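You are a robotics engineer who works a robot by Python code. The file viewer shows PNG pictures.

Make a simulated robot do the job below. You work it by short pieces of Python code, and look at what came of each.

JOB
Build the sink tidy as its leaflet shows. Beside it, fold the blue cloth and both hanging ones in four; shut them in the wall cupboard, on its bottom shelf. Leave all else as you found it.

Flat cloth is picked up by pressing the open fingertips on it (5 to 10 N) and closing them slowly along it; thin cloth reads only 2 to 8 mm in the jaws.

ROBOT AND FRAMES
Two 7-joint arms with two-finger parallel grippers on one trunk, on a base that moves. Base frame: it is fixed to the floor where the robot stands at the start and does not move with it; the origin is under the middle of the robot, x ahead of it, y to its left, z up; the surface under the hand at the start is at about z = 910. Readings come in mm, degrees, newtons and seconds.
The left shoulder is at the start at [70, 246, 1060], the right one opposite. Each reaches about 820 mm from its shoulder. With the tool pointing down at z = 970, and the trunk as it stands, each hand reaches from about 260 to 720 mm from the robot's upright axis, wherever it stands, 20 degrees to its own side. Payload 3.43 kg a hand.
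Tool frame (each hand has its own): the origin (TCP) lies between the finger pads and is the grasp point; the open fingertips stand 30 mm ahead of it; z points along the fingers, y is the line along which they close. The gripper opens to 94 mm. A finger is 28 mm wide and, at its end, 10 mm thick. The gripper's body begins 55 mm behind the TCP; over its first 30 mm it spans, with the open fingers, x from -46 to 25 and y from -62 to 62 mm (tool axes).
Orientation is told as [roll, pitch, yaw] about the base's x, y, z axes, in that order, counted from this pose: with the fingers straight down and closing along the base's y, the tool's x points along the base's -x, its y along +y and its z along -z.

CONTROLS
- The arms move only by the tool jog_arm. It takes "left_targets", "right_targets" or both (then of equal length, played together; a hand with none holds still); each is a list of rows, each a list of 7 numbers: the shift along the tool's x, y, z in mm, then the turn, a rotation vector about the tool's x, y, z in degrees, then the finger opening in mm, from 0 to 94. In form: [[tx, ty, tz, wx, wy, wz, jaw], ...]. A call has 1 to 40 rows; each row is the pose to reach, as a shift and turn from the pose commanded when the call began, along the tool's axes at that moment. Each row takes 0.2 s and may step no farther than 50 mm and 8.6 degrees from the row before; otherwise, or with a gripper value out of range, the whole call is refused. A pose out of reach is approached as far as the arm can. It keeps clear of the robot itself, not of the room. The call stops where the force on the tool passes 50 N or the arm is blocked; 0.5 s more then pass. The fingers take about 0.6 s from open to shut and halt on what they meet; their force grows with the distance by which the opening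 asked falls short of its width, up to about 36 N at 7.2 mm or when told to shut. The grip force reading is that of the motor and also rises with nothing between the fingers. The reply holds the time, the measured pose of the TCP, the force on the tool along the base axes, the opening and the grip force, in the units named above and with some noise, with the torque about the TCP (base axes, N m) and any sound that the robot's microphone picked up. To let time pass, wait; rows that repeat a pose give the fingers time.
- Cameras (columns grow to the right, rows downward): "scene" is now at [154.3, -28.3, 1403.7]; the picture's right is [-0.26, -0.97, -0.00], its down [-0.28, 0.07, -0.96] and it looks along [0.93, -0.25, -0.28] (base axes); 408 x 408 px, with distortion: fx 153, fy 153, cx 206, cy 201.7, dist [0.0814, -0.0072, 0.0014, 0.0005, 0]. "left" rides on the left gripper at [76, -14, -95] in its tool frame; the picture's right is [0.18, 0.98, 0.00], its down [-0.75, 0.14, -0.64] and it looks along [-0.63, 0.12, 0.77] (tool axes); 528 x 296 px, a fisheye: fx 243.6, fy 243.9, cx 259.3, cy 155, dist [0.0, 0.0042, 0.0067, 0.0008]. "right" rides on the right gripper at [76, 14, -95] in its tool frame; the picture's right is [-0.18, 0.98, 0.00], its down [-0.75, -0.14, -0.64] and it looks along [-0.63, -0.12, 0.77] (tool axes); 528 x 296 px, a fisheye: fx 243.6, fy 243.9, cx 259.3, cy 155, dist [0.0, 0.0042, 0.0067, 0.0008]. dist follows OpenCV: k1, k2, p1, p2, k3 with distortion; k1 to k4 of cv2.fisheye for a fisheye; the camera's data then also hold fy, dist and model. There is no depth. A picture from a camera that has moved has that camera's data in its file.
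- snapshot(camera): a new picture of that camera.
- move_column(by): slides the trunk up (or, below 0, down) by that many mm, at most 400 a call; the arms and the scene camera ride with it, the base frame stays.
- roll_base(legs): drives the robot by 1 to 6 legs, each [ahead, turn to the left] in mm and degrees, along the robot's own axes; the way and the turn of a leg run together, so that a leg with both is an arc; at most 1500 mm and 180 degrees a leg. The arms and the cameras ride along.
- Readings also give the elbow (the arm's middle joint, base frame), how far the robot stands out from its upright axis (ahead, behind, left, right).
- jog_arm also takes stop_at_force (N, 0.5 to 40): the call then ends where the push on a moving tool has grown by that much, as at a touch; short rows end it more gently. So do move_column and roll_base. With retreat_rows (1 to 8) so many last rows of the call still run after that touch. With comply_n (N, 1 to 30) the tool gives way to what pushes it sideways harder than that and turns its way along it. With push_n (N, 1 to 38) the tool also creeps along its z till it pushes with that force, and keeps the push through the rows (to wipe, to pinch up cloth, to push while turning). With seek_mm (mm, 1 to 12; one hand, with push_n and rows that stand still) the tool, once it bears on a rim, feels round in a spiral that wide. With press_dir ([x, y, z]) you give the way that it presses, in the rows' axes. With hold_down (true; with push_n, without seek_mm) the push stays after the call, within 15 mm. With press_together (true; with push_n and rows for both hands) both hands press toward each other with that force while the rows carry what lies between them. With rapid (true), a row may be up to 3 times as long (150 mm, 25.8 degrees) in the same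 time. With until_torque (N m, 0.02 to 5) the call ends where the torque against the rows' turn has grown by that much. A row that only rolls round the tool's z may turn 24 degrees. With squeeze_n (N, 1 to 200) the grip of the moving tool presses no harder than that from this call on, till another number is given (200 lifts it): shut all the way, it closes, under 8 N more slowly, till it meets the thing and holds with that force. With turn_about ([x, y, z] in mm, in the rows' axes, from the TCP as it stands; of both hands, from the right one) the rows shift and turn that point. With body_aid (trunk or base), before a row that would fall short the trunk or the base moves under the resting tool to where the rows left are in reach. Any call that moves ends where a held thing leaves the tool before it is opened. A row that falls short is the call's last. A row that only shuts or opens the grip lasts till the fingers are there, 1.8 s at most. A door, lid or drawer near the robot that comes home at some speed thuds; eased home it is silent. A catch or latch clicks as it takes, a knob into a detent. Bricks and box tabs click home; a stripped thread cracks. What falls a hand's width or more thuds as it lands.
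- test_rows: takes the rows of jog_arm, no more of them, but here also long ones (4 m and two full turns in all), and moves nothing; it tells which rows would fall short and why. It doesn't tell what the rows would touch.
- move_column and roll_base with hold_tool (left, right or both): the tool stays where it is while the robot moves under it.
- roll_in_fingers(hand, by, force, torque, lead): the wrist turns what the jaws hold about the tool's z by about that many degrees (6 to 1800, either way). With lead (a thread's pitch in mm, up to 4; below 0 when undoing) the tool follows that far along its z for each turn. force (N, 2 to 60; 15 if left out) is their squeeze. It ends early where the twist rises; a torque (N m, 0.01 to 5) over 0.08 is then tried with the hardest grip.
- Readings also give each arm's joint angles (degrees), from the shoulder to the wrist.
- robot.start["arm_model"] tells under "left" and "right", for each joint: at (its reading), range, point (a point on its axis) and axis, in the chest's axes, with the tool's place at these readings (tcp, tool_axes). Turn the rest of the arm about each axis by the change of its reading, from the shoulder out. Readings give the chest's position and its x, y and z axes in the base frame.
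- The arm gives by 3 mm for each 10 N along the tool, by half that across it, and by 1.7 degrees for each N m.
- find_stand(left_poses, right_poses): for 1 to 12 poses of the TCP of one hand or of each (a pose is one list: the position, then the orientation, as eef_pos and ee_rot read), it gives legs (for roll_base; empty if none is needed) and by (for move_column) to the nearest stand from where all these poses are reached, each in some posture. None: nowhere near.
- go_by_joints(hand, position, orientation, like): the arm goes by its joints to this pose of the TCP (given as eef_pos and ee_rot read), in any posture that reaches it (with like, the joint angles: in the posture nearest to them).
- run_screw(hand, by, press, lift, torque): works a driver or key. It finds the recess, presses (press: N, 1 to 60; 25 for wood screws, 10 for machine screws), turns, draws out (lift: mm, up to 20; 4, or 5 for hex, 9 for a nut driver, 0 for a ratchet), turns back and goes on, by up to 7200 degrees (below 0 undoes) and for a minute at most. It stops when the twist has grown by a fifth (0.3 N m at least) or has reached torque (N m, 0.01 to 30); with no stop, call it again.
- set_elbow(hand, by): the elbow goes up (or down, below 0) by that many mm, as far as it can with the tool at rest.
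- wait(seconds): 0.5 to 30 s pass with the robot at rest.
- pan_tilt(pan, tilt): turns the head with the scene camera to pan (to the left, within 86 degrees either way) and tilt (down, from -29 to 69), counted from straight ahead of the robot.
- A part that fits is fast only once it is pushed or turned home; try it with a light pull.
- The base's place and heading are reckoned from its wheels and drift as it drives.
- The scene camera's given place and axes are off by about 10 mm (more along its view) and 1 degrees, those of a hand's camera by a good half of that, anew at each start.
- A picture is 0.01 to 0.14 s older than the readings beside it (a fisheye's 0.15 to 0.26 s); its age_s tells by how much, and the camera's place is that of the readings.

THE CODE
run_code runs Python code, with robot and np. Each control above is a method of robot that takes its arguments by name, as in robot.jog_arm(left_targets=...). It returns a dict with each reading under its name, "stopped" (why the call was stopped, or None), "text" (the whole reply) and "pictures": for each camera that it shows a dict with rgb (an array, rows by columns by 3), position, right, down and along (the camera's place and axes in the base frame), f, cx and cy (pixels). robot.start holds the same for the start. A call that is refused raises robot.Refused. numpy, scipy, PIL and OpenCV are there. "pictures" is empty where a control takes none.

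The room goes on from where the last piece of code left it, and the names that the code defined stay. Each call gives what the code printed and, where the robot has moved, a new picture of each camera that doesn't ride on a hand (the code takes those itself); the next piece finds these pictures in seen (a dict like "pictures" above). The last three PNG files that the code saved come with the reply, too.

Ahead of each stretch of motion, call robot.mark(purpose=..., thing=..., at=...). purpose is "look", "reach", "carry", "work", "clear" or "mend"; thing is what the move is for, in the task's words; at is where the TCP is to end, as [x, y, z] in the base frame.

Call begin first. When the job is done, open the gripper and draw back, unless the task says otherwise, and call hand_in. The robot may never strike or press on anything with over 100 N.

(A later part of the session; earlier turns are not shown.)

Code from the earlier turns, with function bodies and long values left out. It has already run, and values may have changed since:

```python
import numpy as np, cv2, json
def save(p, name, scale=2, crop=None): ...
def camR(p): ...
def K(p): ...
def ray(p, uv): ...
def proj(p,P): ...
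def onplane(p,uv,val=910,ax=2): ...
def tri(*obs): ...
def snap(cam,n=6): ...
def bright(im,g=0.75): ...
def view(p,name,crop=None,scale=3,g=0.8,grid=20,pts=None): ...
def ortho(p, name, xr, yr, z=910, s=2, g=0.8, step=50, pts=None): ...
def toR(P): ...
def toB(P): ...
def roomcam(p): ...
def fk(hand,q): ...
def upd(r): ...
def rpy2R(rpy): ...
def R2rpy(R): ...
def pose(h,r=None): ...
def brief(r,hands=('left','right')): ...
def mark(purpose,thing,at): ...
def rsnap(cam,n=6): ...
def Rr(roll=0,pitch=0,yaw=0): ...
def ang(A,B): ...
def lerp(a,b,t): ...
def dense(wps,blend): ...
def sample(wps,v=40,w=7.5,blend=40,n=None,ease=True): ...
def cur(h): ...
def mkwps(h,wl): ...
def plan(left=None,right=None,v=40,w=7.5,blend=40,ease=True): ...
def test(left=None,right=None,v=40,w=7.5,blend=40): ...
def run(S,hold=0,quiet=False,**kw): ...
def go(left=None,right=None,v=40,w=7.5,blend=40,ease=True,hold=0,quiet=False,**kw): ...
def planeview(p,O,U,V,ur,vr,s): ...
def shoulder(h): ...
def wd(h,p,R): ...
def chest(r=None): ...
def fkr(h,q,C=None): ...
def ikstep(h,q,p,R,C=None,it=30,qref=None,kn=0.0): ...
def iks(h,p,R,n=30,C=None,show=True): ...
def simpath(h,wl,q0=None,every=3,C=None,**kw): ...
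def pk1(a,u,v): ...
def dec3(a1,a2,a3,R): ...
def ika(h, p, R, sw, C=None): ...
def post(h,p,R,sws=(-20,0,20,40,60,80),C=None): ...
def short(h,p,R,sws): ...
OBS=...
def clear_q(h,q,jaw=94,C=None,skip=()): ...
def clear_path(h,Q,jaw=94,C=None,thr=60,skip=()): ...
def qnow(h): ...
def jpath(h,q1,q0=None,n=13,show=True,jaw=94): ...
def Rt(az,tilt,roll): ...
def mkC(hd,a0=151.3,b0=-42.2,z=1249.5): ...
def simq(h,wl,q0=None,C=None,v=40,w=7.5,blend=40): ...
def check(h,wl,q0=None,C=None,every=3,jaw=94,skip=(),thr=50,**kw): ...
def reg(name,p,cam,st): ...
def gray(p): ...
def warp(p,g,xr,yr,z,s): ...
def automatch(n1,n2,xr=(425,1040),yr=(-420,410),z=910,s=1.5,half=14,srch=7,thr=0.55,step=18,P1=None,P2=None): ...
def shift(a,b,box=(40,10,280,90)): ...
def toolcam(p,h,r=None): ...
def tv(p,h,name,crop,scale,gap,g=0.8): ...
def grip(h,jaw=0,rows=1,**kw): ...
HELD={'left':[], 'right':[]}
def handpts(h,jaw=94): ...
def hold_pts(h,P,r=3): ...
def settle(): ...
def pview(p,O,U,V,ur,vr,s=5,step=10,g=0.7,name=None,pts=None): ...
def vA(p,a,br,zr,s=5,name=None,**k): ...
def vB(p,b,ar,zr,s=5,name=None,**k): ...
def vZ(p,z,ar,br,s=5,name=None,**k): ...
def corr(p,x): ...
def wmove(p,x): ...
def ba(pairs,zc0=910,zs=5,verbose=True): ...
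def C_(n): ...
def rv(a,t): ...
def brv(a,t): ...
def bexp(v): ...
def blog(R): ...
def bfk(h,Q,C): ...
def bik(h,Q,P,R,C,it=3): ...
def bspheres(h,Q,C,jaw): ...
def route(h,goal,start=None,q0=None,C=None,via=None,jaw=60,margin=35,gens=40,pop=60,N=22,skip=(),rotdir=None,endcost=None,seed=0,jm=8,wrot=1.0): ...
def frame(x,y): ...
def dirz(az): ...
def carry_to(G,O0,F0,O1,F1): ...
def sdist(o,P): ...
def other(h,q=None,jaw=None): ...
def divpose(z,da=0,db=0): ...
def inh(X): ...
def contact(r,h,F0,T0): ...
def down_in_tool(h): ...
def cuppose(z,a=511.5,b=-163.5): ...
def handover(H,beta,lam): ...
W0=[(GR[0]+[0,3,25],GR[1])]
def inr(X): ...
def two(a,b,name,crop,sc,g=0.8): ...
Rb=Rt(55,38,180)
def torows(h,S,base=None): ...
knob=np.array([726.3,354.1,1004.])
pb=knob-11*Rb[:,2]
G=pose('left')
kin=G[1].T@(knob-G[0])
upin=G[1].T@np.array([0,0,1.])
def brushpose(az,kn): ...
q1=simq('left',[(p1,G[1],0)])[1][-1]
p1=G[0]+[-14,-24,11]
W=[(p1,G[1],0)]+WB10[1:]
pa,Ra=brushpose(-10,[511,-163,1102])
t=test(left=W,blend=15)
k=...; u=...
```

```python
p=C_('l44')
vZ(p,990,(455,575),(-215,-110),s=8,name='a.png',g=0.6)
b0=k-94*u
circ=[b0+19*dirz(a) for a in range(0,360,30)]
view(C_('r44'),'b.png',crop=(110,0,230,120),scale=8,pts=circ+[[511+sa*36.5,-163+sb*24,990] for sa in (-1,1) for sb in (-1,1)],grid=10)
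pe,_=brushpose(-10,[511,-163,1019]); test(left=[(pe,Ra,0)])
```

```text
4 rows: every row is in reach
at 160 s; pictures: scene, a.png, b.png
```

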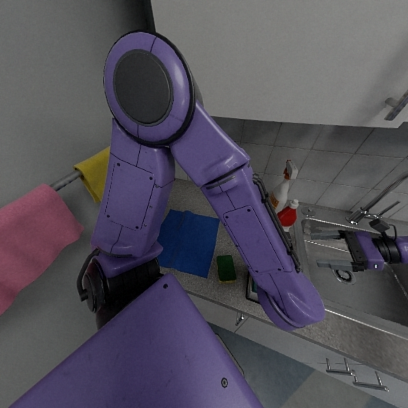

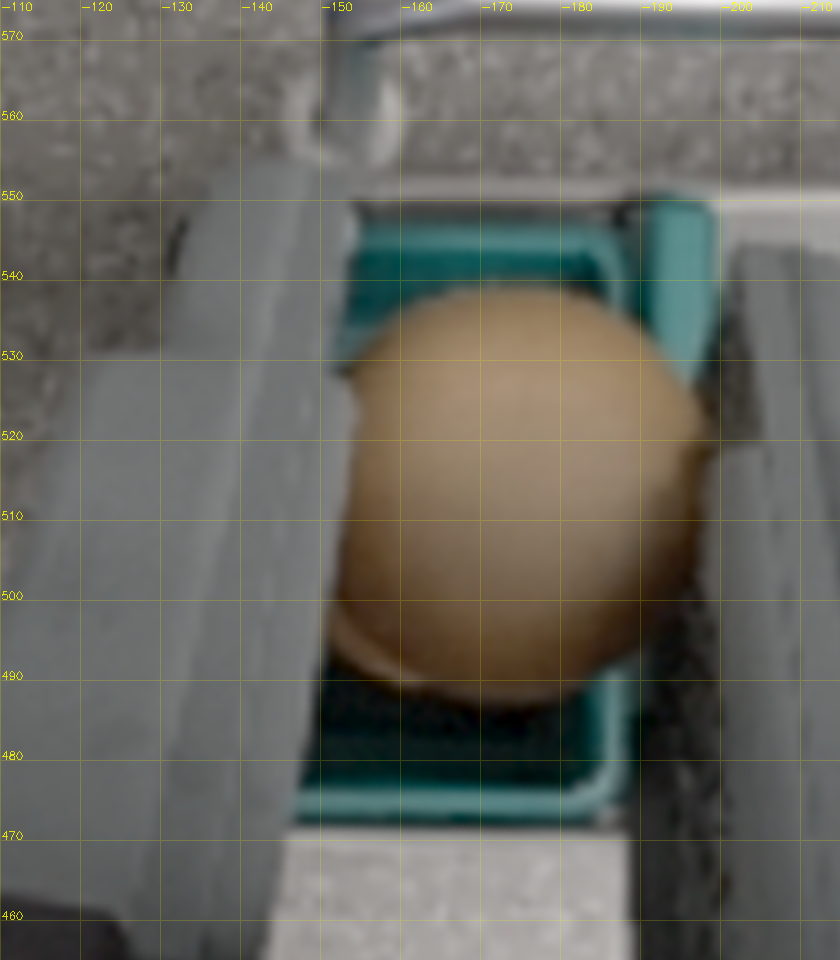

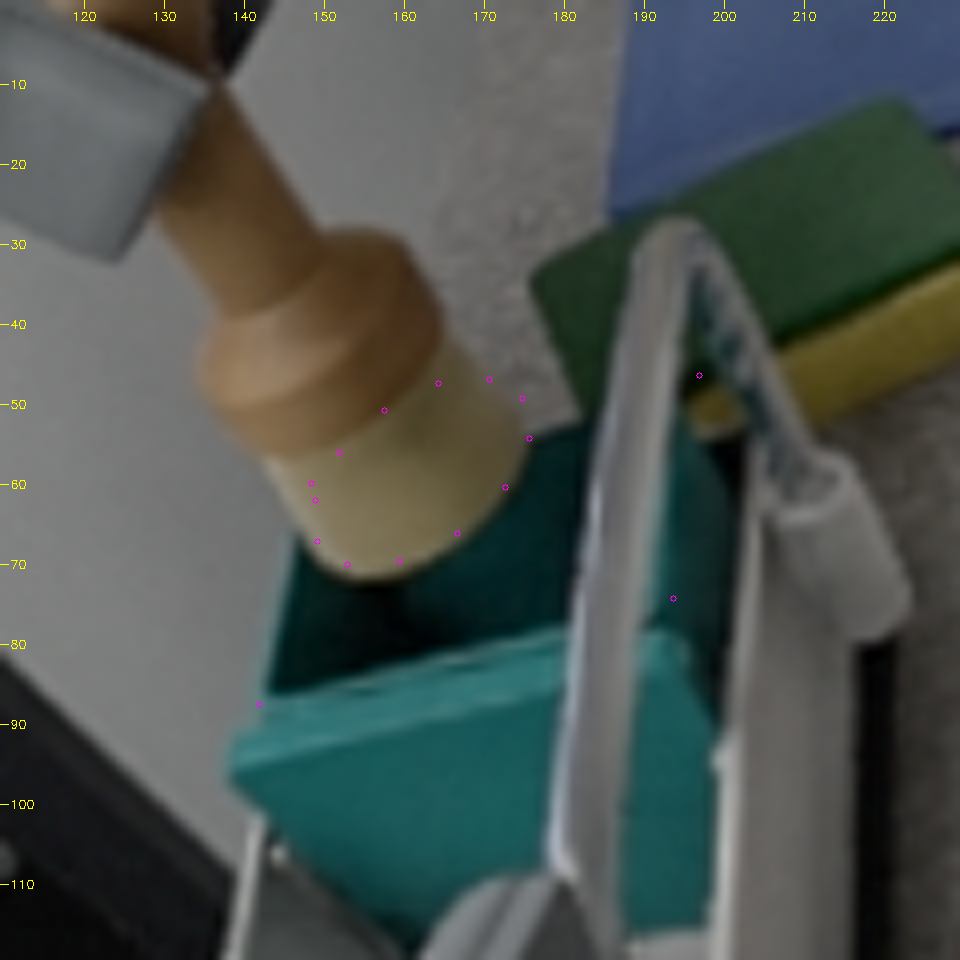

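```python
pm,_=brushpose(-10,[511,-162.3,1032]); pe,_=brushpose(-10,[511,-162.3,1012])
mark('carry','brush',pe+[0,0,8])
r=go(left=[(pm,Ra,0)],v=20)
r=go(left=[(pe,Ra,0)],v=4,stop_at_force=3.5,ease=False)
P_,R_=pose('left'); print(P_+R_@kin)
settle(); l45=reg('l45',rsnap('left'),'left',45); r45=reg('r45',rsnap('right'),'right',45)
view(C_('l45'),'a.png',scale=2); view(C_('r45'),'b.png',crop=(90,0,250,140),scale=6)
```

```text
t 161.5 stopped: None
  left p [ 505.5 -161.4 1041. ] rpy [ -0.1  37.9 170. ] F [ 0.3  1.7 -1. ] T [-0.22, 0.01, -0.16] gap 26.5 gf 25.1 elb [ 479.8   18.9 1472. ] q [144.  -2.  49. 136.  64.  67. 129.]
  >> left joints allow a turn about the tool's z of: [190.0, -130.0]
  base [146.8 -40.1] hd -30.3 chest z 1248.7
t 163.4 stopped: stopped in row 6 (left hand): the force on the tool changed by as much as was asked; the commanded pose now lies on the row's line, as far along as the tool got
  left p [ 504.9 -160.6 1024.6] rpy [ -0.2  37.8 170. ] F [0.5 2.1 1.2] T [-0.21, 0.04, -0.19] gap 26.5 gf 25.1 elb [ 483.1    5.3 1462. ] q [142.  -4.  47. 136.  61.  67. 132.]
  >> left joints allow a turn about the tool's z of: [110.0, -130.0]
  >> stopped in row 6 (left hand): the force on the tool changed by as much as was asked; the commanded pose now lies on the row's line, as far along as the tool got
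  base [146.8 -40.1] hd -30.3 chest z 1248.6
   left off by [-0.   0.3  3.8]
[ 511.  -161.9 1015.8]
at 164 s; pictures: scene, a.png, b.png
```

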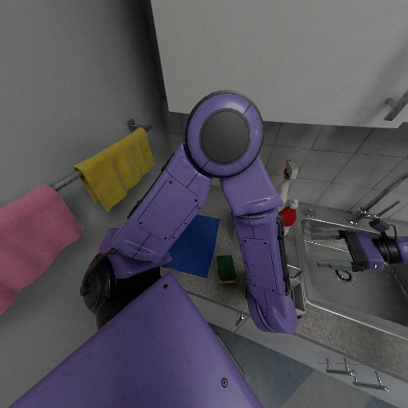

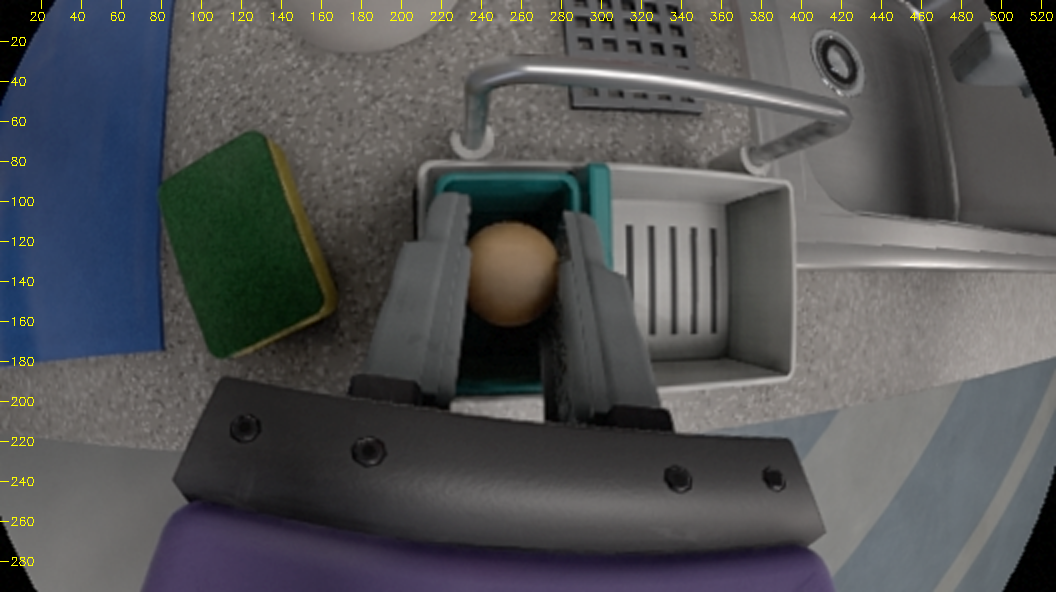

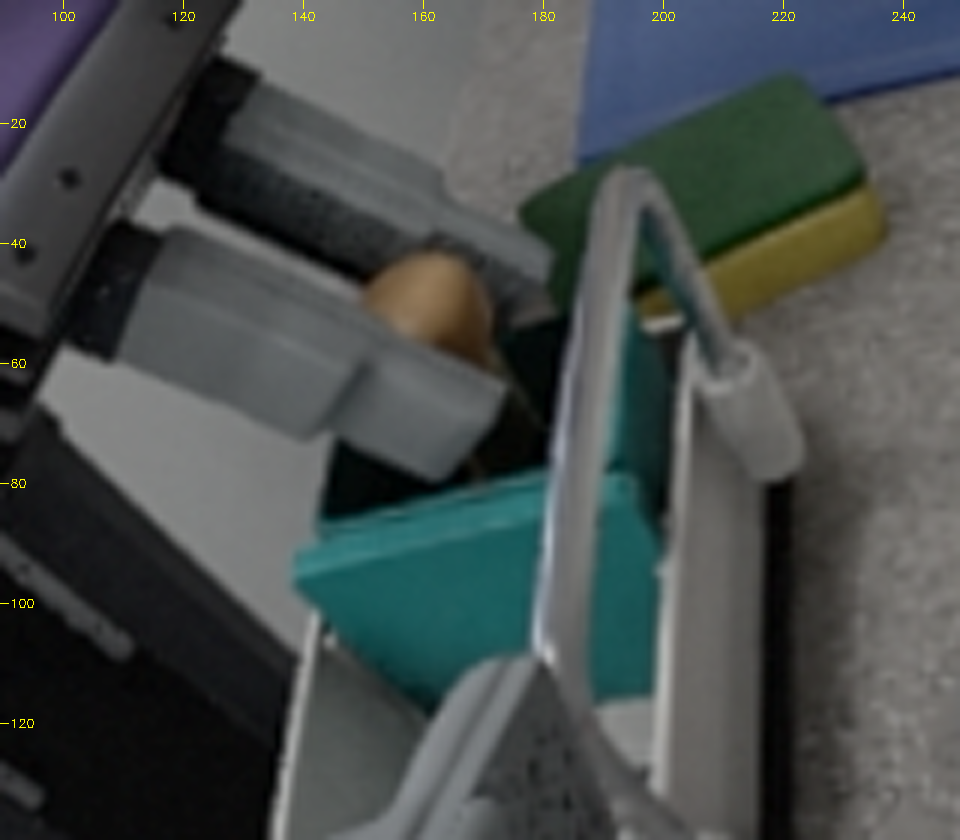

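```python
p=C_('l45'); P_,R_=pose('left')
o=R_.T@(p['position']-P_)
for uv in [(110,188),(395,218),(88,240),(410,268),(176,188),(335,205)]:
    d=R_.T@ray(p,uv)[0]
    print(uv,[np.round(o+d*(x-o[0])/d[0]).tolist() for x in (25,18)], 'z=-55:',np.round(o+d*(-55-o[2])/d[2]).tolist())
print(handpts('left',50))
vZ(C_('l42'),932,(900,1060),(-100,80),s=5,name='a.png',g=0.6)
vZ(C_('l42'),910,(900,1060),(-100,80),s=5,name='b.png',g=0.6)
```

```text
(110, 188) [[25.0, -46.0, -56.0], [18.0, -50.0, -51.0]] z=-55: [24.0, -47.0, -55.0]
(395, 218) [[25.0, 44.0, -55.0], [18.0, 51.0, -50.0]] z=-55: [25.0, 44.0, -55.0]
(88, 240) [[25.0, -45.0, -73.0], [18.0, -49.0, -70.0]] z=-55: [-18.0, -72.0, -55.0]
(410, 268) [[25.0, 43.0, -74.0], [18.0, 50.0, -71.0]] z=-55: [-21.0, 91.0, -55.0]
(176, 188) [[25.0, -26.0, -52.0], [18.0, -28.0, -46.0]] z=-55: [29.0, -25.0, -55.0]
(335, 205) [[25.0, 21.0, -51.0], [18.0, 26.0, -45.0]] z=-55: [30.0, 18.0, -55.0]
[(-9, -31.0, -50, 6, 'finger'), (9, -31.0, -50, 6, 'finger'), (-9, -31.0, -25, 6, 'finger'), (9, -31.0, -25, 6, 'finger'), (-9, -31.0, 0, 6, 'finger'), (9, -31.0, 0, 6, 'finger'), (-9, -31.0, 25, 6, 'finger'), (9, -31.0, 25, 6, 'finger'), (-36, -53, -65, 11, 'grip'), (-36, -53, -90, 11, 'grip'), (15, -53, -65, 11, 'grip'), (15, -53, -90, 11, 'grip'), (-9, 31.0, -50, 6, 'finger'), (9, 31.0, -50, 6, 'finger'), (-9, 31.0, -25, 6, 'finger'), (9, 31.0, -25, 6, 'finger'), (-9, 31.0, 0, 6, 'finger'), (9, 31.0, 0, 6, 'finger'), (-9, 31.0, 25, 6, 'finger'), (9, 31.0, 25, 6, 'finger'), (-36, 53, -65, 11, 'grip'), (-36, 53, -90, 11, 'grip'), (15, 53, -65, 11, 'grip'), (15, 53, -90, 11, 'grip'), (-36, 0, -65, 11, 'grip'), (15, 0, -65, 11, 'grip'), (80, -14, -108, 27, 'cam'), (0, 0, -125, 45, 'wrist'), (0, 0, -160, 48, 'wrist'), (0, 0, -195, 52, 'wrist'), (np.float64(-46.45523426418888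), np.float64(0.4006801188668731), np.float64(70.02017334751817), 20, 'held'), (np.float64(-34.197093191129355), np.float64(0.37309851973575353), np.float64(54.21709716949636), 20, 'held')]
at 164 s; pictures: a.png, b.png
```

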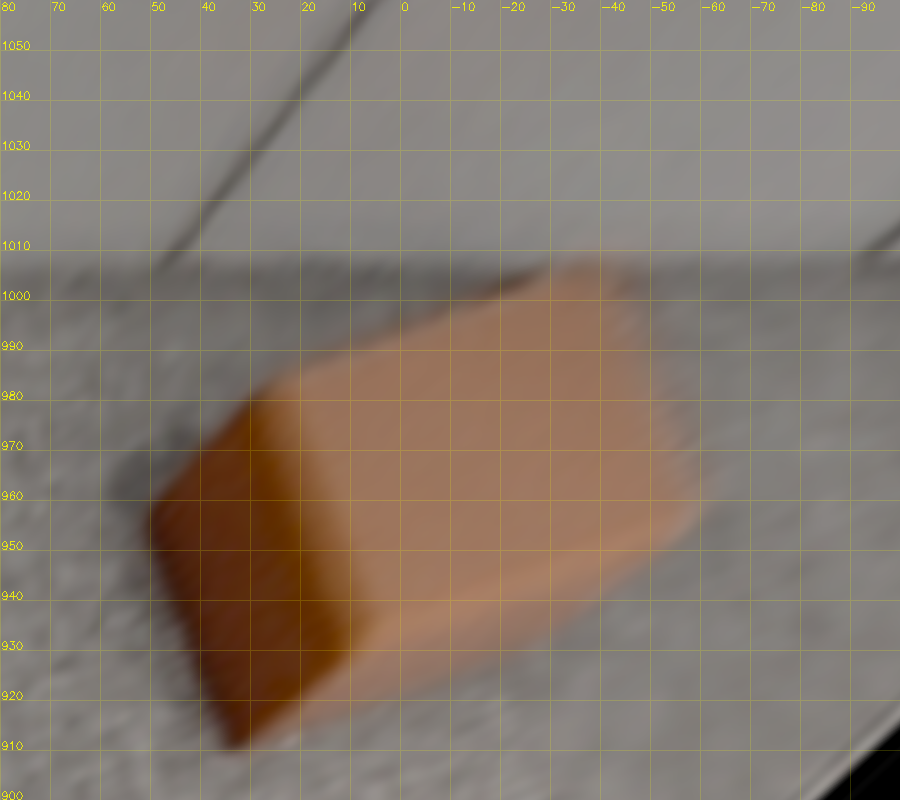

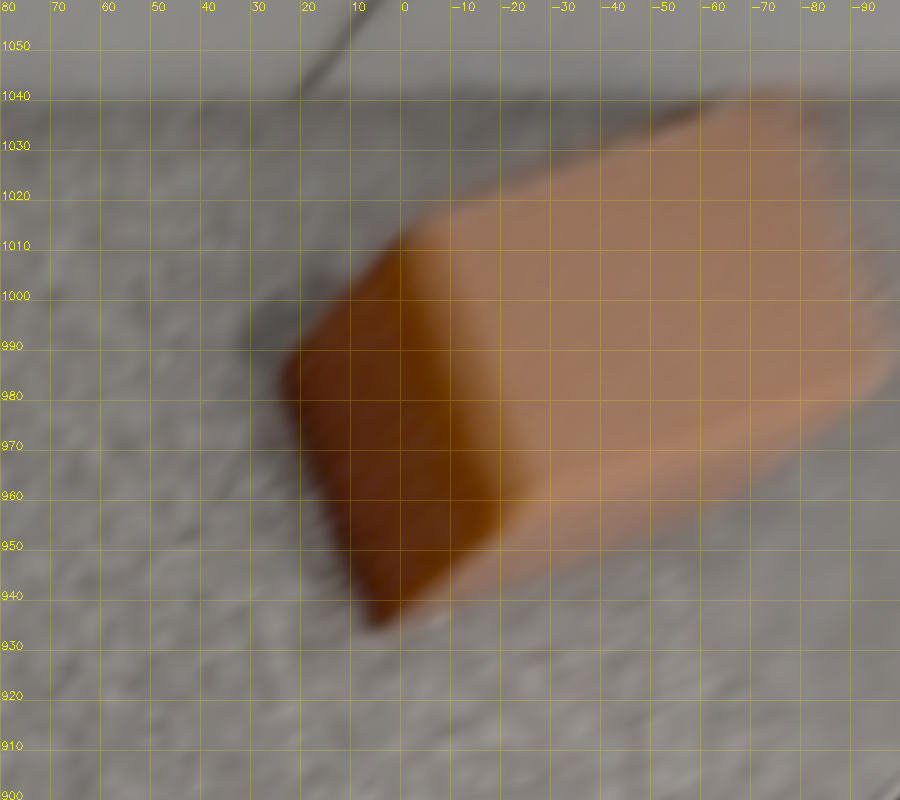

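```python
HELD['left']=[]
OBS['brush']=('cyl',[511,-162],15,1030)
other('right')
P_,R_=cur('left'); pl=P_+[-4,0,42]
ql=simq('left',[(pl,R_,40)])[1][-1]; print(np.round(ql))
pw=np.array([725,110,1120.]); Rw=Rt(-60,12,180)
print(R2rpy(Rw),wd('left',pw,Rw))
W=route('left',(pw,Rw,70),q0=ql,start=(pl,R_),gens=80,jm=10,wrot=2,margin=32,jaw=50)
W=[(pl,R_,40)]+[(p,R,40+30*i/23) for i,(p,R,j) in enumerate(W)]
qe=check('left',W,blend=15,jaw=50,thr=60)
test(left=W,blend=15)
```

```text
[148.   2.  51. 137.  68.  69. 124.]
[  0.  12. 120.] 373.906611365784
route cost 12.6
  2 [ 507. -147. 1098.] [151, 4, 53, 132, 85, 76, 103] elb [ 467.   56. 1495.] 
  5 [ 570.  -56. 1087.] [155, 13, 36, 138, 83, 76, 91] elb [ 485.  105. 1497.] 
  8 [ 637.   33. 1046.] [155, 20, 12, 141, 67, 64, 91] elb [ 505.  149. 1485.] 
  11 [ 711.  115. 1003.] [156, 31, -13, 135, 44, 44, 90] elb [ 524.  206. 1460.] 
  14 [ 739.  121. 1021.] [161, 25, -24, 129, 56, 9, 75] elb [ 500.  199. 1481.] 
  17 [ 728.  108. 1093.] [155, -5, -36, 122, 62, -44, 96] elb [ 456.   60. 1502.] 
  19 [ 725.  110. 1120.] [156, -6, -38, 118, 57, -57, 103] elb [ 449.   56. 1504.] 
  clear: {'cupboard': (46, 'fore', 19), 'counter': (51, 'finger', 12), 'roll': (28, 'cam', 8), 'tidy': (22, 'finger', 0), 'trail': (23, 'finger', 0), 'brush': (10, 'finger', 0)}
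20 rows: every row is in reach
at 164 s; pictures: scene
```

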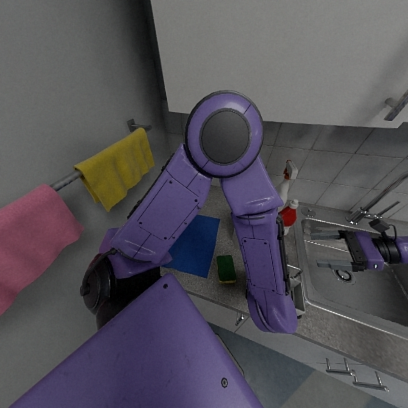

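```python
C55=mkC(-55,146.8,-40.1,1165); C0=mkC(-10,146.8,-40.1,1165)
for yaw_az,roll in ((-68,180),(-68,0)):
    R=Rt(yaw_az,10,roll); print('pick roll',roll); post('left',np.array([971,-17,948.]),R,sws=(0,20),C=C55)
    R=Rt(-90,0,roll); print('place'); post('left',np.array([508,-245,975.]),R,sws=(0,20),C=C0)
pw=np.array([715,115,1070.]); Rw=Rt(-50,10,180)
post('left',pw,Rw,sws=(0,20))
W=route('left',(pw,Rw,70),q0=ql,start=(pl,R_),gens=80,jm=10,wrot=2,margin=32,jaw=50,endcost=lambda Q,pts:np.maximum(20-Q[:,5],0)**2/100)
W=[(pl,R_,40)]+[(p,R,40+30*i/23) for i,(p,R,j) in enumerate(W)]
qe=check('left',W,blend=15,jaw=50,thr=60)
```

```text
pick roll 180
  sw 0 elb [ 656.   30. 1279.] [132, 44, -32, 60, 29, -65, 127]
  sw 20 elb [ 658.   74. 1272.] [139, 53, -20, 60, 5, -65, 138] | [139, 53, -20, 60, 149, 65, -78]
place
  sw 0 -
  sw 20 elb [ 425.   29. 1341.] [137, -22, 49, 85, 138, 63, -31]
pick roll 0
  sw 0 elb [ 656.   30. 1280.] [132, 44, -32, 60, 29, -65, -53]
  sw 20 elb [ 658.   74. 1272.] [139, 53, -20, 60, 5, -65, -42] | [139, 53, -20, 60, 149, 65, 102]
place
  sw 0 -
  sw 20 elb [ 425.   29. 1341.] [137, -22, 49, 85, -8, -63, 3] | [137, -22, 49, 85, 138, 63, 149]
  sw 0 elb [ 470.  139. 1507.] [161, 11, -29, 122, 24, -36, 126]
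  sw 20 elb [ 470.  226. 1492.] [170, 27, -24, 122, -14, -38, 158] | [170, 27, -24, 122, 147, 38, -42]
route cost 11.7
  2 [ 506. -160. 1089.] [149, 7, 52, 132, 84, 71, 100] elb [ 485.   64. 1488.] 
  5 [ 556.  -84. 1109.] [154, 24, 40, 133, 93, 77, 66] elb [ 509.  153. 1483.] 
  8 [ 619.   11. 1085.] [161, 37, 18, 136, 84, 75, 49] elb [ 509.  228. 1464.] 
  11 [ 690.   85. 1044.] [164, 46, -2, 129, 77, 66, 33] elb [ 513.  276. 1434.] 
  14 [ 711.  108. 1062.] [169, 29, -20, 124, 131, 36, -19] elb [ 473.  229. 1489.] 
  16 [ 715.  115. 1070.] [169, 26, -24, 122, 150, 37, -43] elb [ 470.  220. 1494.] 
  clear: {'leftwall': (51, 'upper', 12), 'yellow': (24, 'upper', 12), 'pink': (20, 'upper', 12), 'rail': (34, 'upper', 12), 'roll': (30, 'cam', 9), 'tidy': (22, 'finger', 0), 'trail': (23, 'finger', 0), 'brush': (10, 'finger', 0)}
at 164 s; pictures: none, as the robot has not moved
```

```python
for hd in (-55,-40,-30):
    C=mkC(hd,146.8,-40.1,1165)
    for lean,az,roll in ((0,-90,180),(10,-90,180),(0,-100,180)):
        R=Rt(az,lean,roll); print('place hd',hd,lean,az); post('left',np.array([508,-245,975.]),R,sws=(-20,0,20,40),C=C)
```

```text
place hd -55 0 -90
  sw -20 elb [ 346.  -94. 1418.] [167, -22, 7, 132, 46, -43, 140] | [167, -22, 7, 132, -156, 43, -63]
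  sw 0 elb [ 431.  -59. 1434.] [164, -4, 12, 132, 9, -37, 167]
  sw 20 elb [ 516.  -24. 1418.] [159, 15, 18, 132, -24, -43, -162] | [159, 15, 18, 132, 134, 43, -5]
  sw 40 elb [ 591.    7. 1371.] [151, 33, 27, 132, -43, -58, -141] | [151, 33, 27, 132, 107, 58, 8]
place hd -55 10 -90
  sw -20 elb [ 343.  -81. 1424.] [170, -22, 6, 138, 63, -35, 118] | [170, -22, 6, 138, -135, 35, -80]
  sw 0 elb [ 429.  -42. 1440.] [167, -2, 10, 138, 18, -23, 150]
  sw 20 elb [ 514.   -2. 1424.] [163, 17, 15, 138, -32, -29, -164] | [163, 17, 15, 138, 133, 29, 2]
  sw 40 elb [ 589.   34. 1376.] [156, 35, 22, 138, -55, -45, -140] | [156, 35, 22, 138, 102, 45, 17]
place hd -55 0 -100
  sw -20 elb [ 346.  -94. 1418.] [167, -22, 7, 132, 46, -43, 130] | [167, -22, 7, 132, -156, 43, -73]
  sw 0 elb [ 431.  -59. 1434.] [164, -4, 12, 132, 9, -37, 157]
  sw 20 elb [ 516.  -24. 1418.] [159, 15, 18, 132, 134, 43, -15]
  sw 40 elb [ 591.    7. 1371.] [151, 33, 27, 132, -43, -58, -151] | [151, 33, 27, 132, 107, 58, -2]
place hd -40 0 -90
  sw -20 -
  sw 0 elb [ 419.  -37. 1413.] [157, -11, 24, 117, 11, -43, 168]
  sw 20 elb [ 497.   -3. 1398.] [148, 4, 33, 117, -18, -49, -166] | [148, 4, 33, 117, 136, 49, -12]
  sw 40 elb [ 565.   26. 1355.] [137, 19, 44, 117, -38, -61, -147] | [137, 19, 44, 117, 109, 61, 0]
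place hd -40 10 -90
  sw -20 -
  sw 0 elb [ 417.  -20. 1422.] [160, -9, 23, 124, 17, -30, 154]
  sw 20 elb [ 497.   18. 1406.] [151, 8, 30, 124, -25, -34, -170] | [151, 8, 30, 124, 138, 34, -7]
  sw 40 elb [ 567.   51. 1362.] [140, 23, 41, 124, -48, -48, -146] | [140, 23, 41, 124, 107, 48, 9]
place hd -40 0 -100
  sw -20 -
  sw 0 elb [ 419.  -37. 1413.] [157, -11, 24, 117, 11, -43, 158]
  sw 20 elb [ 497.   -3. 1398.] [148, 4, 33, 117, 136, 49, -22]
  sw 40 elb [ 565.   26. 1355.] [137, 19, 44, 117, -38, -61, -157] | [137, 19, 44, 117, 109, 61, -10]
place hd -30 0 -90
  sw -20 -
  sw 0 elb [ 405.  -23. 1395.] [153, -18, 31, 106, 13, -48, 168]
  sw 20 elb [ 477.   10. 1381.] [143, -4, 40, 106, -15, -53, -170] | [143, -4, 40, 106, 137, 53, -18]
  sw 40 elb [ 540.   39. 1341.] [131, 8, 51, 106, -34, -65, -151] | [131, 8, 51, 106, 111, 65, -6]
place hd -30 10 -90
  sw -20 -
  sw 0 elb [ 404.   -7. 1406.] [156, -15, 30, 114, 18, -34, 154]
  sw 20 elb [ 478.   31. 1392.] [146, 0, 38, 114, 141, 38, -14]
  sw 40 elb [ 543.   64. 1350.] [134, 13, 49, 114, -44, -50, -153] | [134, 13, 49, 114, 110, 50, 1]
place hd -30 0 -100
  sw -20 -
  sw 0 elb [ 405.  -23. 1395.] [153, -18, 31, 106, 13, -48, 158]
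  sw 20 elb [ 477.   10. 1381.] [143, -4, 40, 106, 137, 53, -28]
  sw 40 elb [ 540.   39. 1341.] [131, 8, 51, 106, -34, -65, -161] | [131, 8, 51, 106, 111, 65, -16]
at 164 s; pictures: none, as the robot has not moved
```

```python
pw=np.array([720,125,1062.]); Rw=Rt(25,14,0)
post('left',pw,Rw,sws=(0,20))
best=None
for seed in (0,1):
    W=route('left',(pw,Rw,70),q0=ql,start=(pl,R_),gens=80,jm=10,wrot=2,margin=32,jaw=50,seed=seed,endcost=lambda Q,pts:np.maximum(Q[:,5]+5,0)**2/100+np.maximum(np.abs(Q[:,4])-60,0)**2/300+np.maximum(pts[:,3,1]-190,0)**2/1000)
    W=[(pl,R_,40)]+[(p,R,40+30*i/23) for i,(p,R,j) in enumerate(W)]
    qe=check('left',W,blend=15,jaw=50,thr=60); globals()['W%d'%seed]=W
```

```text
sw 0 elb [ 468.  125. 1508.] [160, 9, -23, 125, -12, -26, 53] | [160, 9, -23, 125, 155, 26, -140]
  sw 20 elb [ 477.  214. 1492.] [167, 26, -18, 125, -45, -38, 85] | [167, 26, -18, 125, 115, 38, -115]
route cost 15.6
  2 [ 504. -160. 1089.] [151, 4, 52, 136, 77, 69, 104] elb [ 468.   58. 1495.] 
  5 [ 514. -141. 1108.] [154, 5, 51, 132, 88, 75, 70] elb [ 462.   68. 1501.] 
  8 [ 537.  -91. 1086.] [152, 4, 44, 133, 89, 78, 48] elb [ 470.   62. 1496.] 
  11 [ 577.  -28. 1042.] [149, 5, 30, 138, 81, 70, 33] elb [ 490.   62. 1483.] 
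  14 [ 619.   24. 1005.] [147, 8, 14, 140, 66, 56, 21] elb [ 509.   74. 1474.] 
  17 [659.  65. 984.] [147, 11, -2, 139, 51, 41, 9] elb [ 521.   96. 1469.] 
  20 [696.  98. 985.] [149, 12, -15, 134, 47, 19, -6] elb [ 516.  109. 1475.] 
  23 [ 719.  123. 1050.] [147, -13, -33, 126, 58, -29, -2] elb [ 462.    5. 1475.] 
  24 [ 720.  125. 1062.] [147, -15, -35, 125, 57, -34, 1] elb [ 456.   -1. 1475.] 
  clear: {'counter': (33, 'finger', 18), 'roll': (30, 'cam', 15), 'gsponge': (30, 'finger', 13), 'tidy': (22, 'finger', 0), 'trail': (23, 'finger', 0), 'brush': (10, 'finger', 0)}
route cost 44.0
  2 [ 497. -163. 1076.] [149, 5, 52, 137, 75, 66, 107] elb [ 477.   55. 1489.] 
  5 [ 490. -163. 1089.] [149, 9, 53, 134, 85, 66, 75] elb [ 488.   76. 1489.] 
  8 [ 487. -154. 1092.] [147, 14, 53, 132, 93, 68, 45] elb [ 505.   91. 1481.] 
  11 [ 491. -131. 1083.] [145, 18, 51, 132, 97, 72, 16] elb [ 523.  105. 1469.] 
  14 [ 510.  -86. 1059.] [143, 23, 43, 134, 96, 73, -10] elb [ 540.  126. 1456.] 
  17 [ 561.   -6. 1019.] [145, 30, 25, 137, 87, 70, -38] elb [ 551.  169. 1442.] 
  20 [ 639.   79. 1000.] [154, 40, 2, 134, 77, 62, -64] elb [ 537.  233. 1436.] 
  23 [ 713.  123. 1053.] [167, 30, -17, 126, 107, 41, -107] elb [ 483.  226. 1484.] 
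  24 [ 720.  125. 1062.] [169, 31, -17, 125, 107, 43, -112] elb [ 479.  236. 1482.] 
  clear: {'counter': (57, 'finger', 20), 'yellow': (43, 'upper', 22), 'pink': (40, 'upper', 22), 'rail': (55, 'upper', 22), 'roll': (31, 'grip', 18), 'gsponge': (31, 'finger', 18), 'tidy': (22, 'finger', 0), 'trail': (23, 'finger', 0), 'brush': (10, 'finger', 0)}
at 164 s; pictures: none, as the robot has not moved
```

```python
t=test(left=W0,blend=15)
if 'short' not in t['text']:
    mark('clear','brush',pl)
    r=run({'left':[(P_+[0,0,1.5],R_,38)]*2},quiet=True)
    mark('reach','orange sponge',pw)
    r=go(left=W0,blend=15); settle()
    l46=reg('l46',rsnap('left'),'left',46); r46=reg('r46',rsnap('right'),'right',46)
    view(C_('l46'),'a.png',scale=2); view(C_('r46'),'b.png',scale=2)
```

```text
25 rows: every row is in reach
t 170.1 stopped: None
  left p [ 720.4  125.6 1061.5] rpy [ -0.2 -13.8  25.2] F [-0.2  0.4 -0.3] T [-0.06, -0.02, -0.04] gap 69.4 gf 0.0 elb [ 458.1    9.1 1480. ] q [148. -13. -34. 125.  53. -33.   3.]
  >> left joints allow a turn about the tool's z of: [260.0, -30.0]
  base [146.8 -40.1] hd -30.3 chest z 1248.9
at 171 s; pictures: scene, a.png, b.png
```

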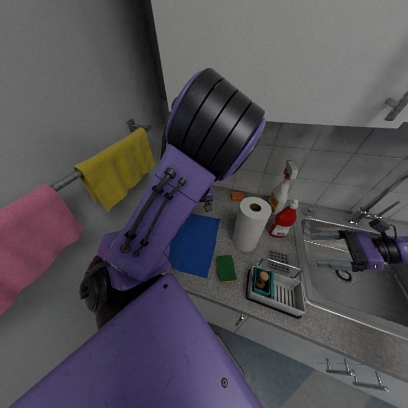

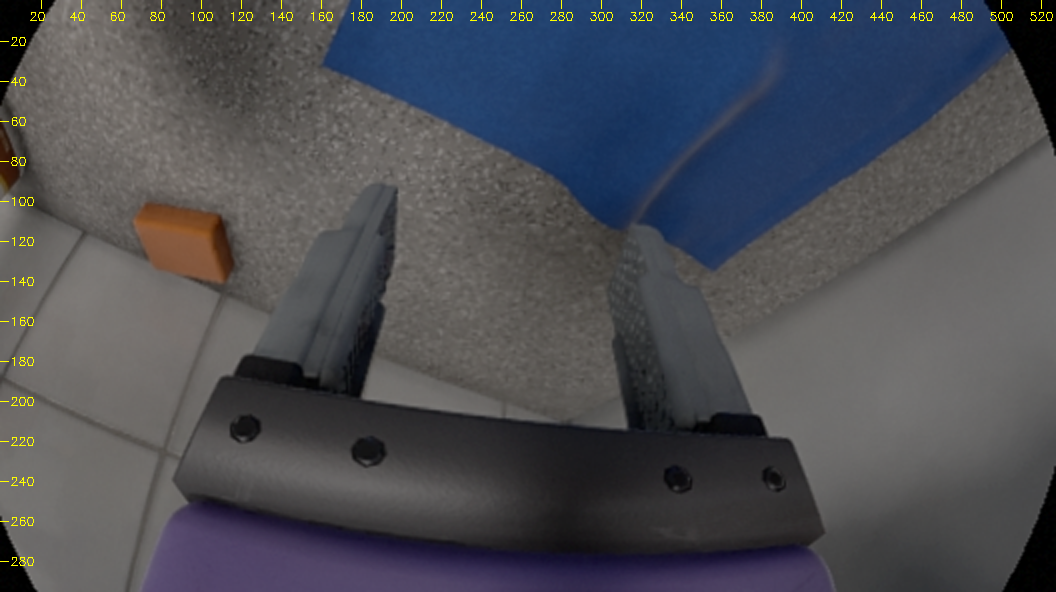

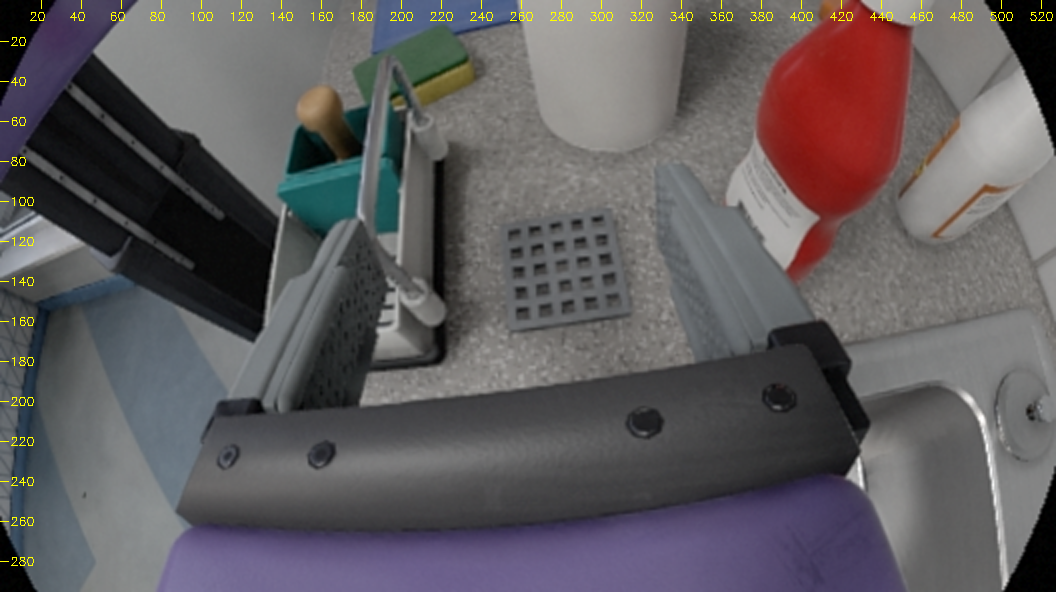

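```python
mark('reach','grid',[630,-325,1000])
r=robot.move_column(by=-85); brief(r); settle()
l47=reg('l47',rsnap('left'),'left',47); r47=reg('r47',rsnap('right'),'right',47)
view(C_('r47'),'a.png',scale=2)
vZ(C_('r47'),916,(585,695),(-295,-185),s=8,name='b.png')
vZ(C_('r46'),916,(585,695),(-295,-185),s=8,name='c.png')
```

```text
t 172.3 stopped: None
  left p [719.9 125.5 977.4] rpy [ -0.1 -13.8  25.2] F [-0.2  1.2  0.4] T [-0.16, -0.01, -0.04] gap 69.4 gf 0.0 elb [ 457.3    8.  1395. ] q [148. -13. -34. 125.  53. -33.   3.]
  right p [ 630.1 -325.  1000.7] rpy [ -0.1  60.2 -88.5] F [-2.9  3.9 -1.2] T [-0.08, -0.16, -0.21] gap 87.6 gf 0.0 elb [ 300.2 -480.9 1121. ] q [  81.   18.   95.   52.  109.  105. -125.]
  base [146.8 -40.1] hd -30.3 chest z 1164.2
at 173 s; pictures: scene, a.png, b.png, c.png
```

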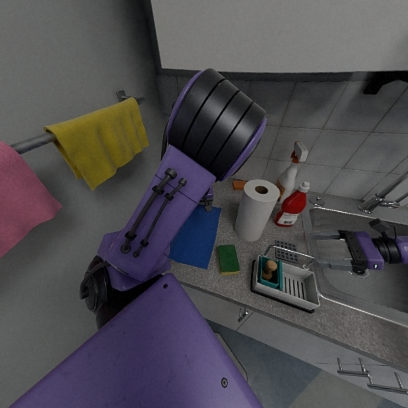

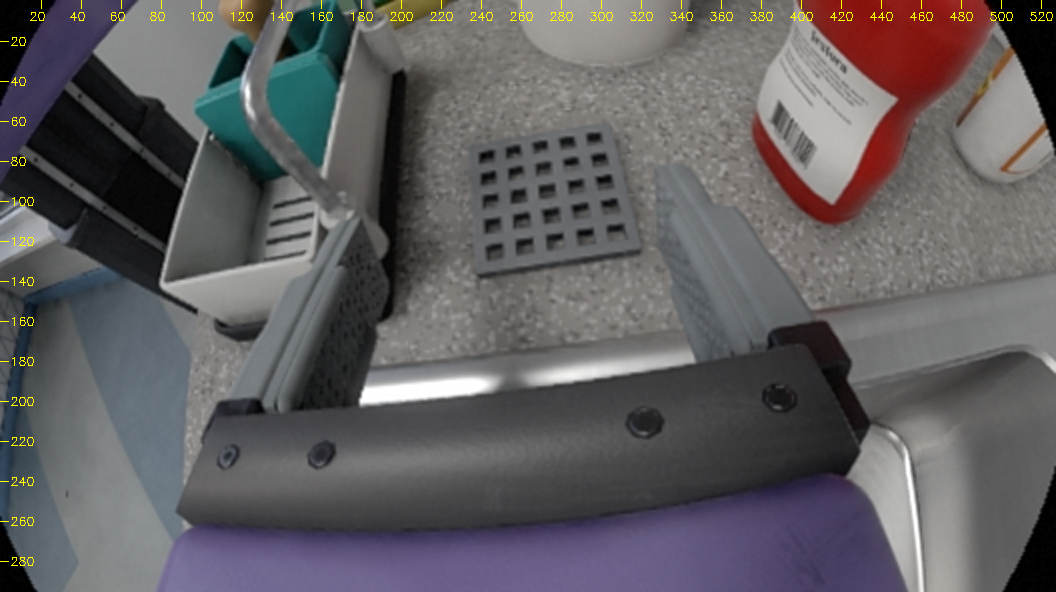

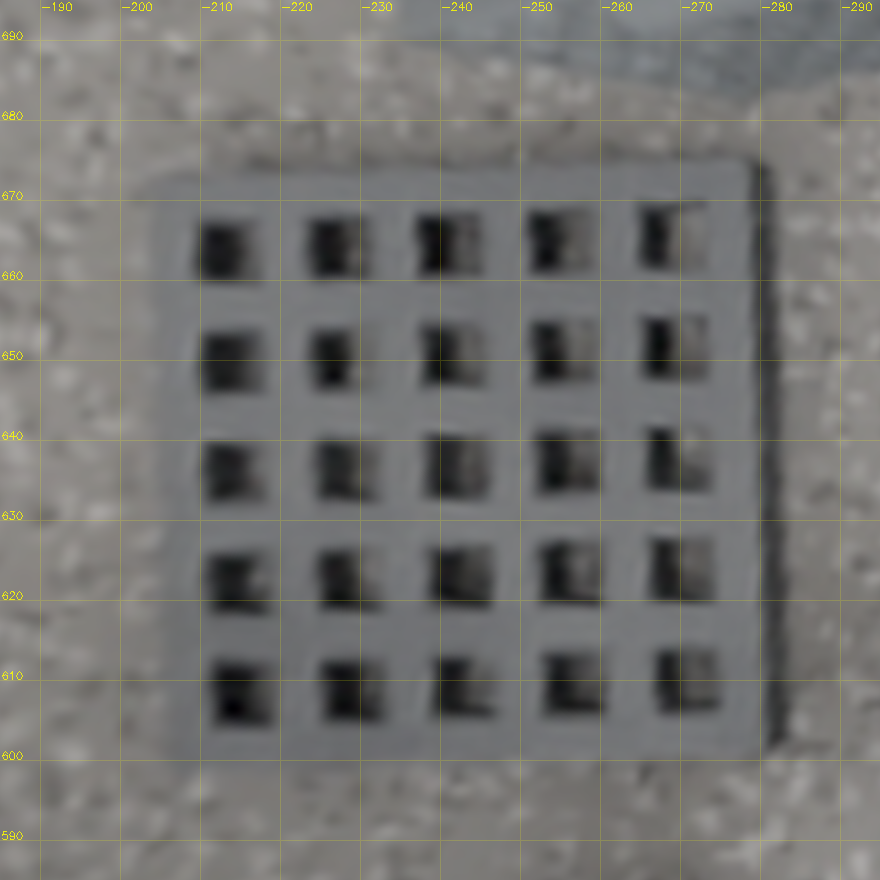

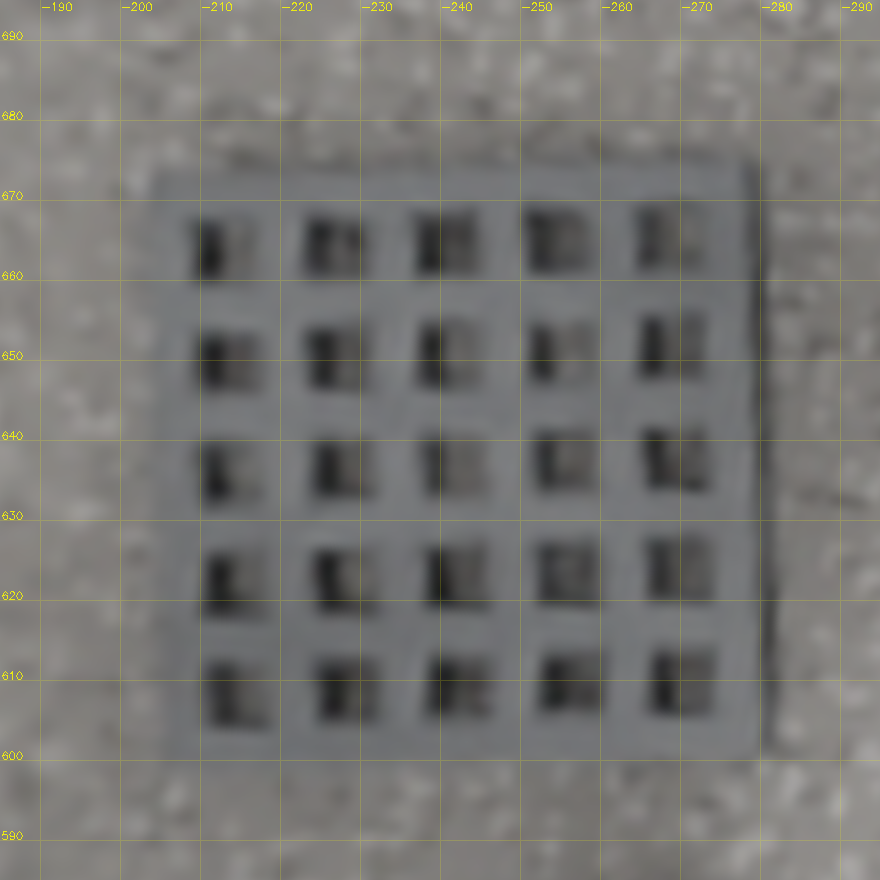

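```python
Rg=Rt(91.5,60,180); pg=np.array([638.0,-288.5,937.1])
mark('reach','grid',pg)
t=test(right=[(pg+[0,-6,22],Rg,88),(pg+[0,0,-2],Rg,88)],blend=15)
if 'short' not in t['text']:
    r=go(right=[(pg+[0,-8,26],Rg,88),(pg+[0,0,5],Rg,86)],blend=15,v=25)
    r=go(right=[(pg+[0,0,-3],Rg,86)],v=1.5,ease=False,stop_at_force=3)
    settle(); r48=reg('r48',rsnap('right'),'right',48); view(C_('r48'),'a.png',scale=2)
```

```text
4 rows: every row is in reach
t 174.3 stopped: None
  right p [ 638.  -288.2  941.2] rpy [ -0.2  60.3 -88.6] F [-2.7  3.5 -0.9] T [-0.09, -0.15, -0.2] gap 87.6 gf 0.0 elb [ 311.4 -457.7 1092. ] q [  75.   12.   94.   48.  109.   98. -126.]
  >> right joints allow a turn about the tool's z of: [310.0, -40.0]
  base [146.8 -40.1] hd -30.3 chest z 1164.1
t 176.0 stopped: stopped in row 5 (right hand): the force on the tool changed by as much as was asked; the commanded pose now lies on the row's line, as far along as the tool got
  right p [ 638.1 -288.   937.7] rpy [  0.   59.8 -88.4] F [-2.3  4.   0.5] T [-0.15, -0.13, -0.15] gap 87.6 gf 0.0 elb [ 312.4 -457.5 1091. ] q [  75.   12.   94.   48.  109.   98. -126.]
  >> right joints allow a turn about the tool's z of: [310.0, -40.0]
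  >> stopped in row 5 (right hand): the force on the tool changed by as much as was asked; the commanded pose now lies on the row's line, as far along as the tool got
  base [146.8 -40.1] hd -30.3 chest z 1164.0
   right off by [0.1 0.5 3.6]
at 177 s; pictures: scene, a.png
```

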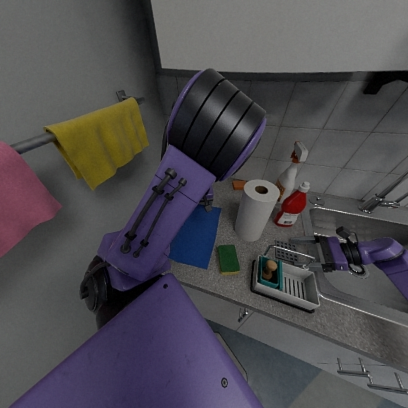

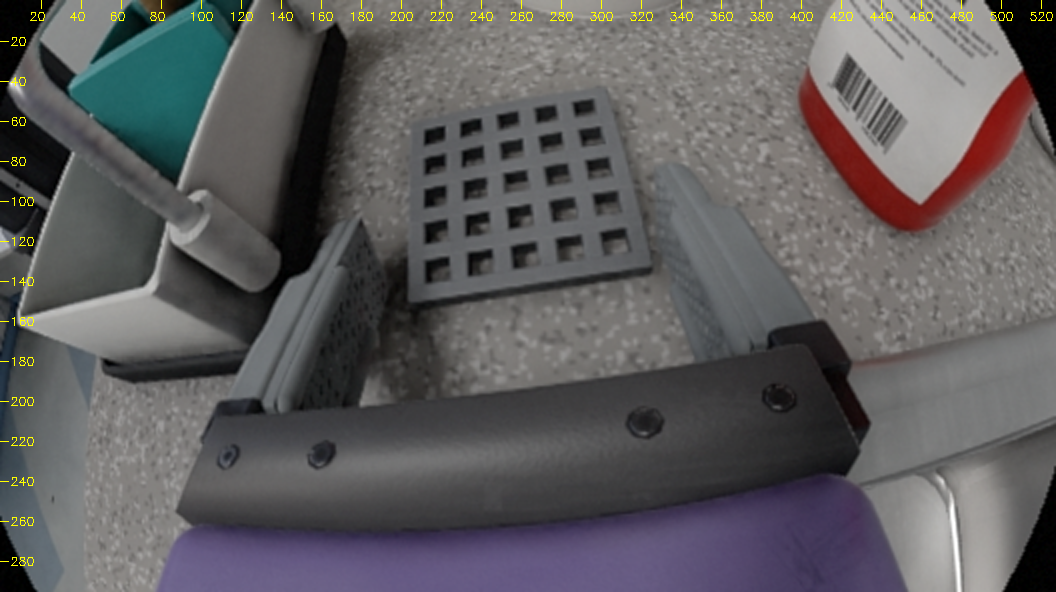

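```python
r=grip('right',0,squeeze_n=34); settle()
r49=reg('r49',rsnap('right'),'right',49); view(C_('r49'),'a.png',scale=2)
vZ(C_('r49'),916.3,(585,695),(-295,-185),s=8,name='b.png')
vZ(C_('l45'),974.5,(450,580),(-305,-180),s=7,name='c.png')
```

```text
t 177.6 stopped: None
  right p [ 638.2 -288.1  937.7] rpy [  0.1  59.8 -88.4] F [-2.3  4.4  0.4] T [-0.21, -0.12, -0.12] gap 74.8 gf 35.7 elb [ 312.3 -456.5 1092. ] q [  75.   12.   94.   48.  109.   98. -126.]
  >> right joints allow a turn about the tool's z of: [310.0, -40.0]
  base [146.8 -40.1] hd -30.3 chest z 1164.1
at 178 s; pictures: scene, a.png, b.png, c.png
```

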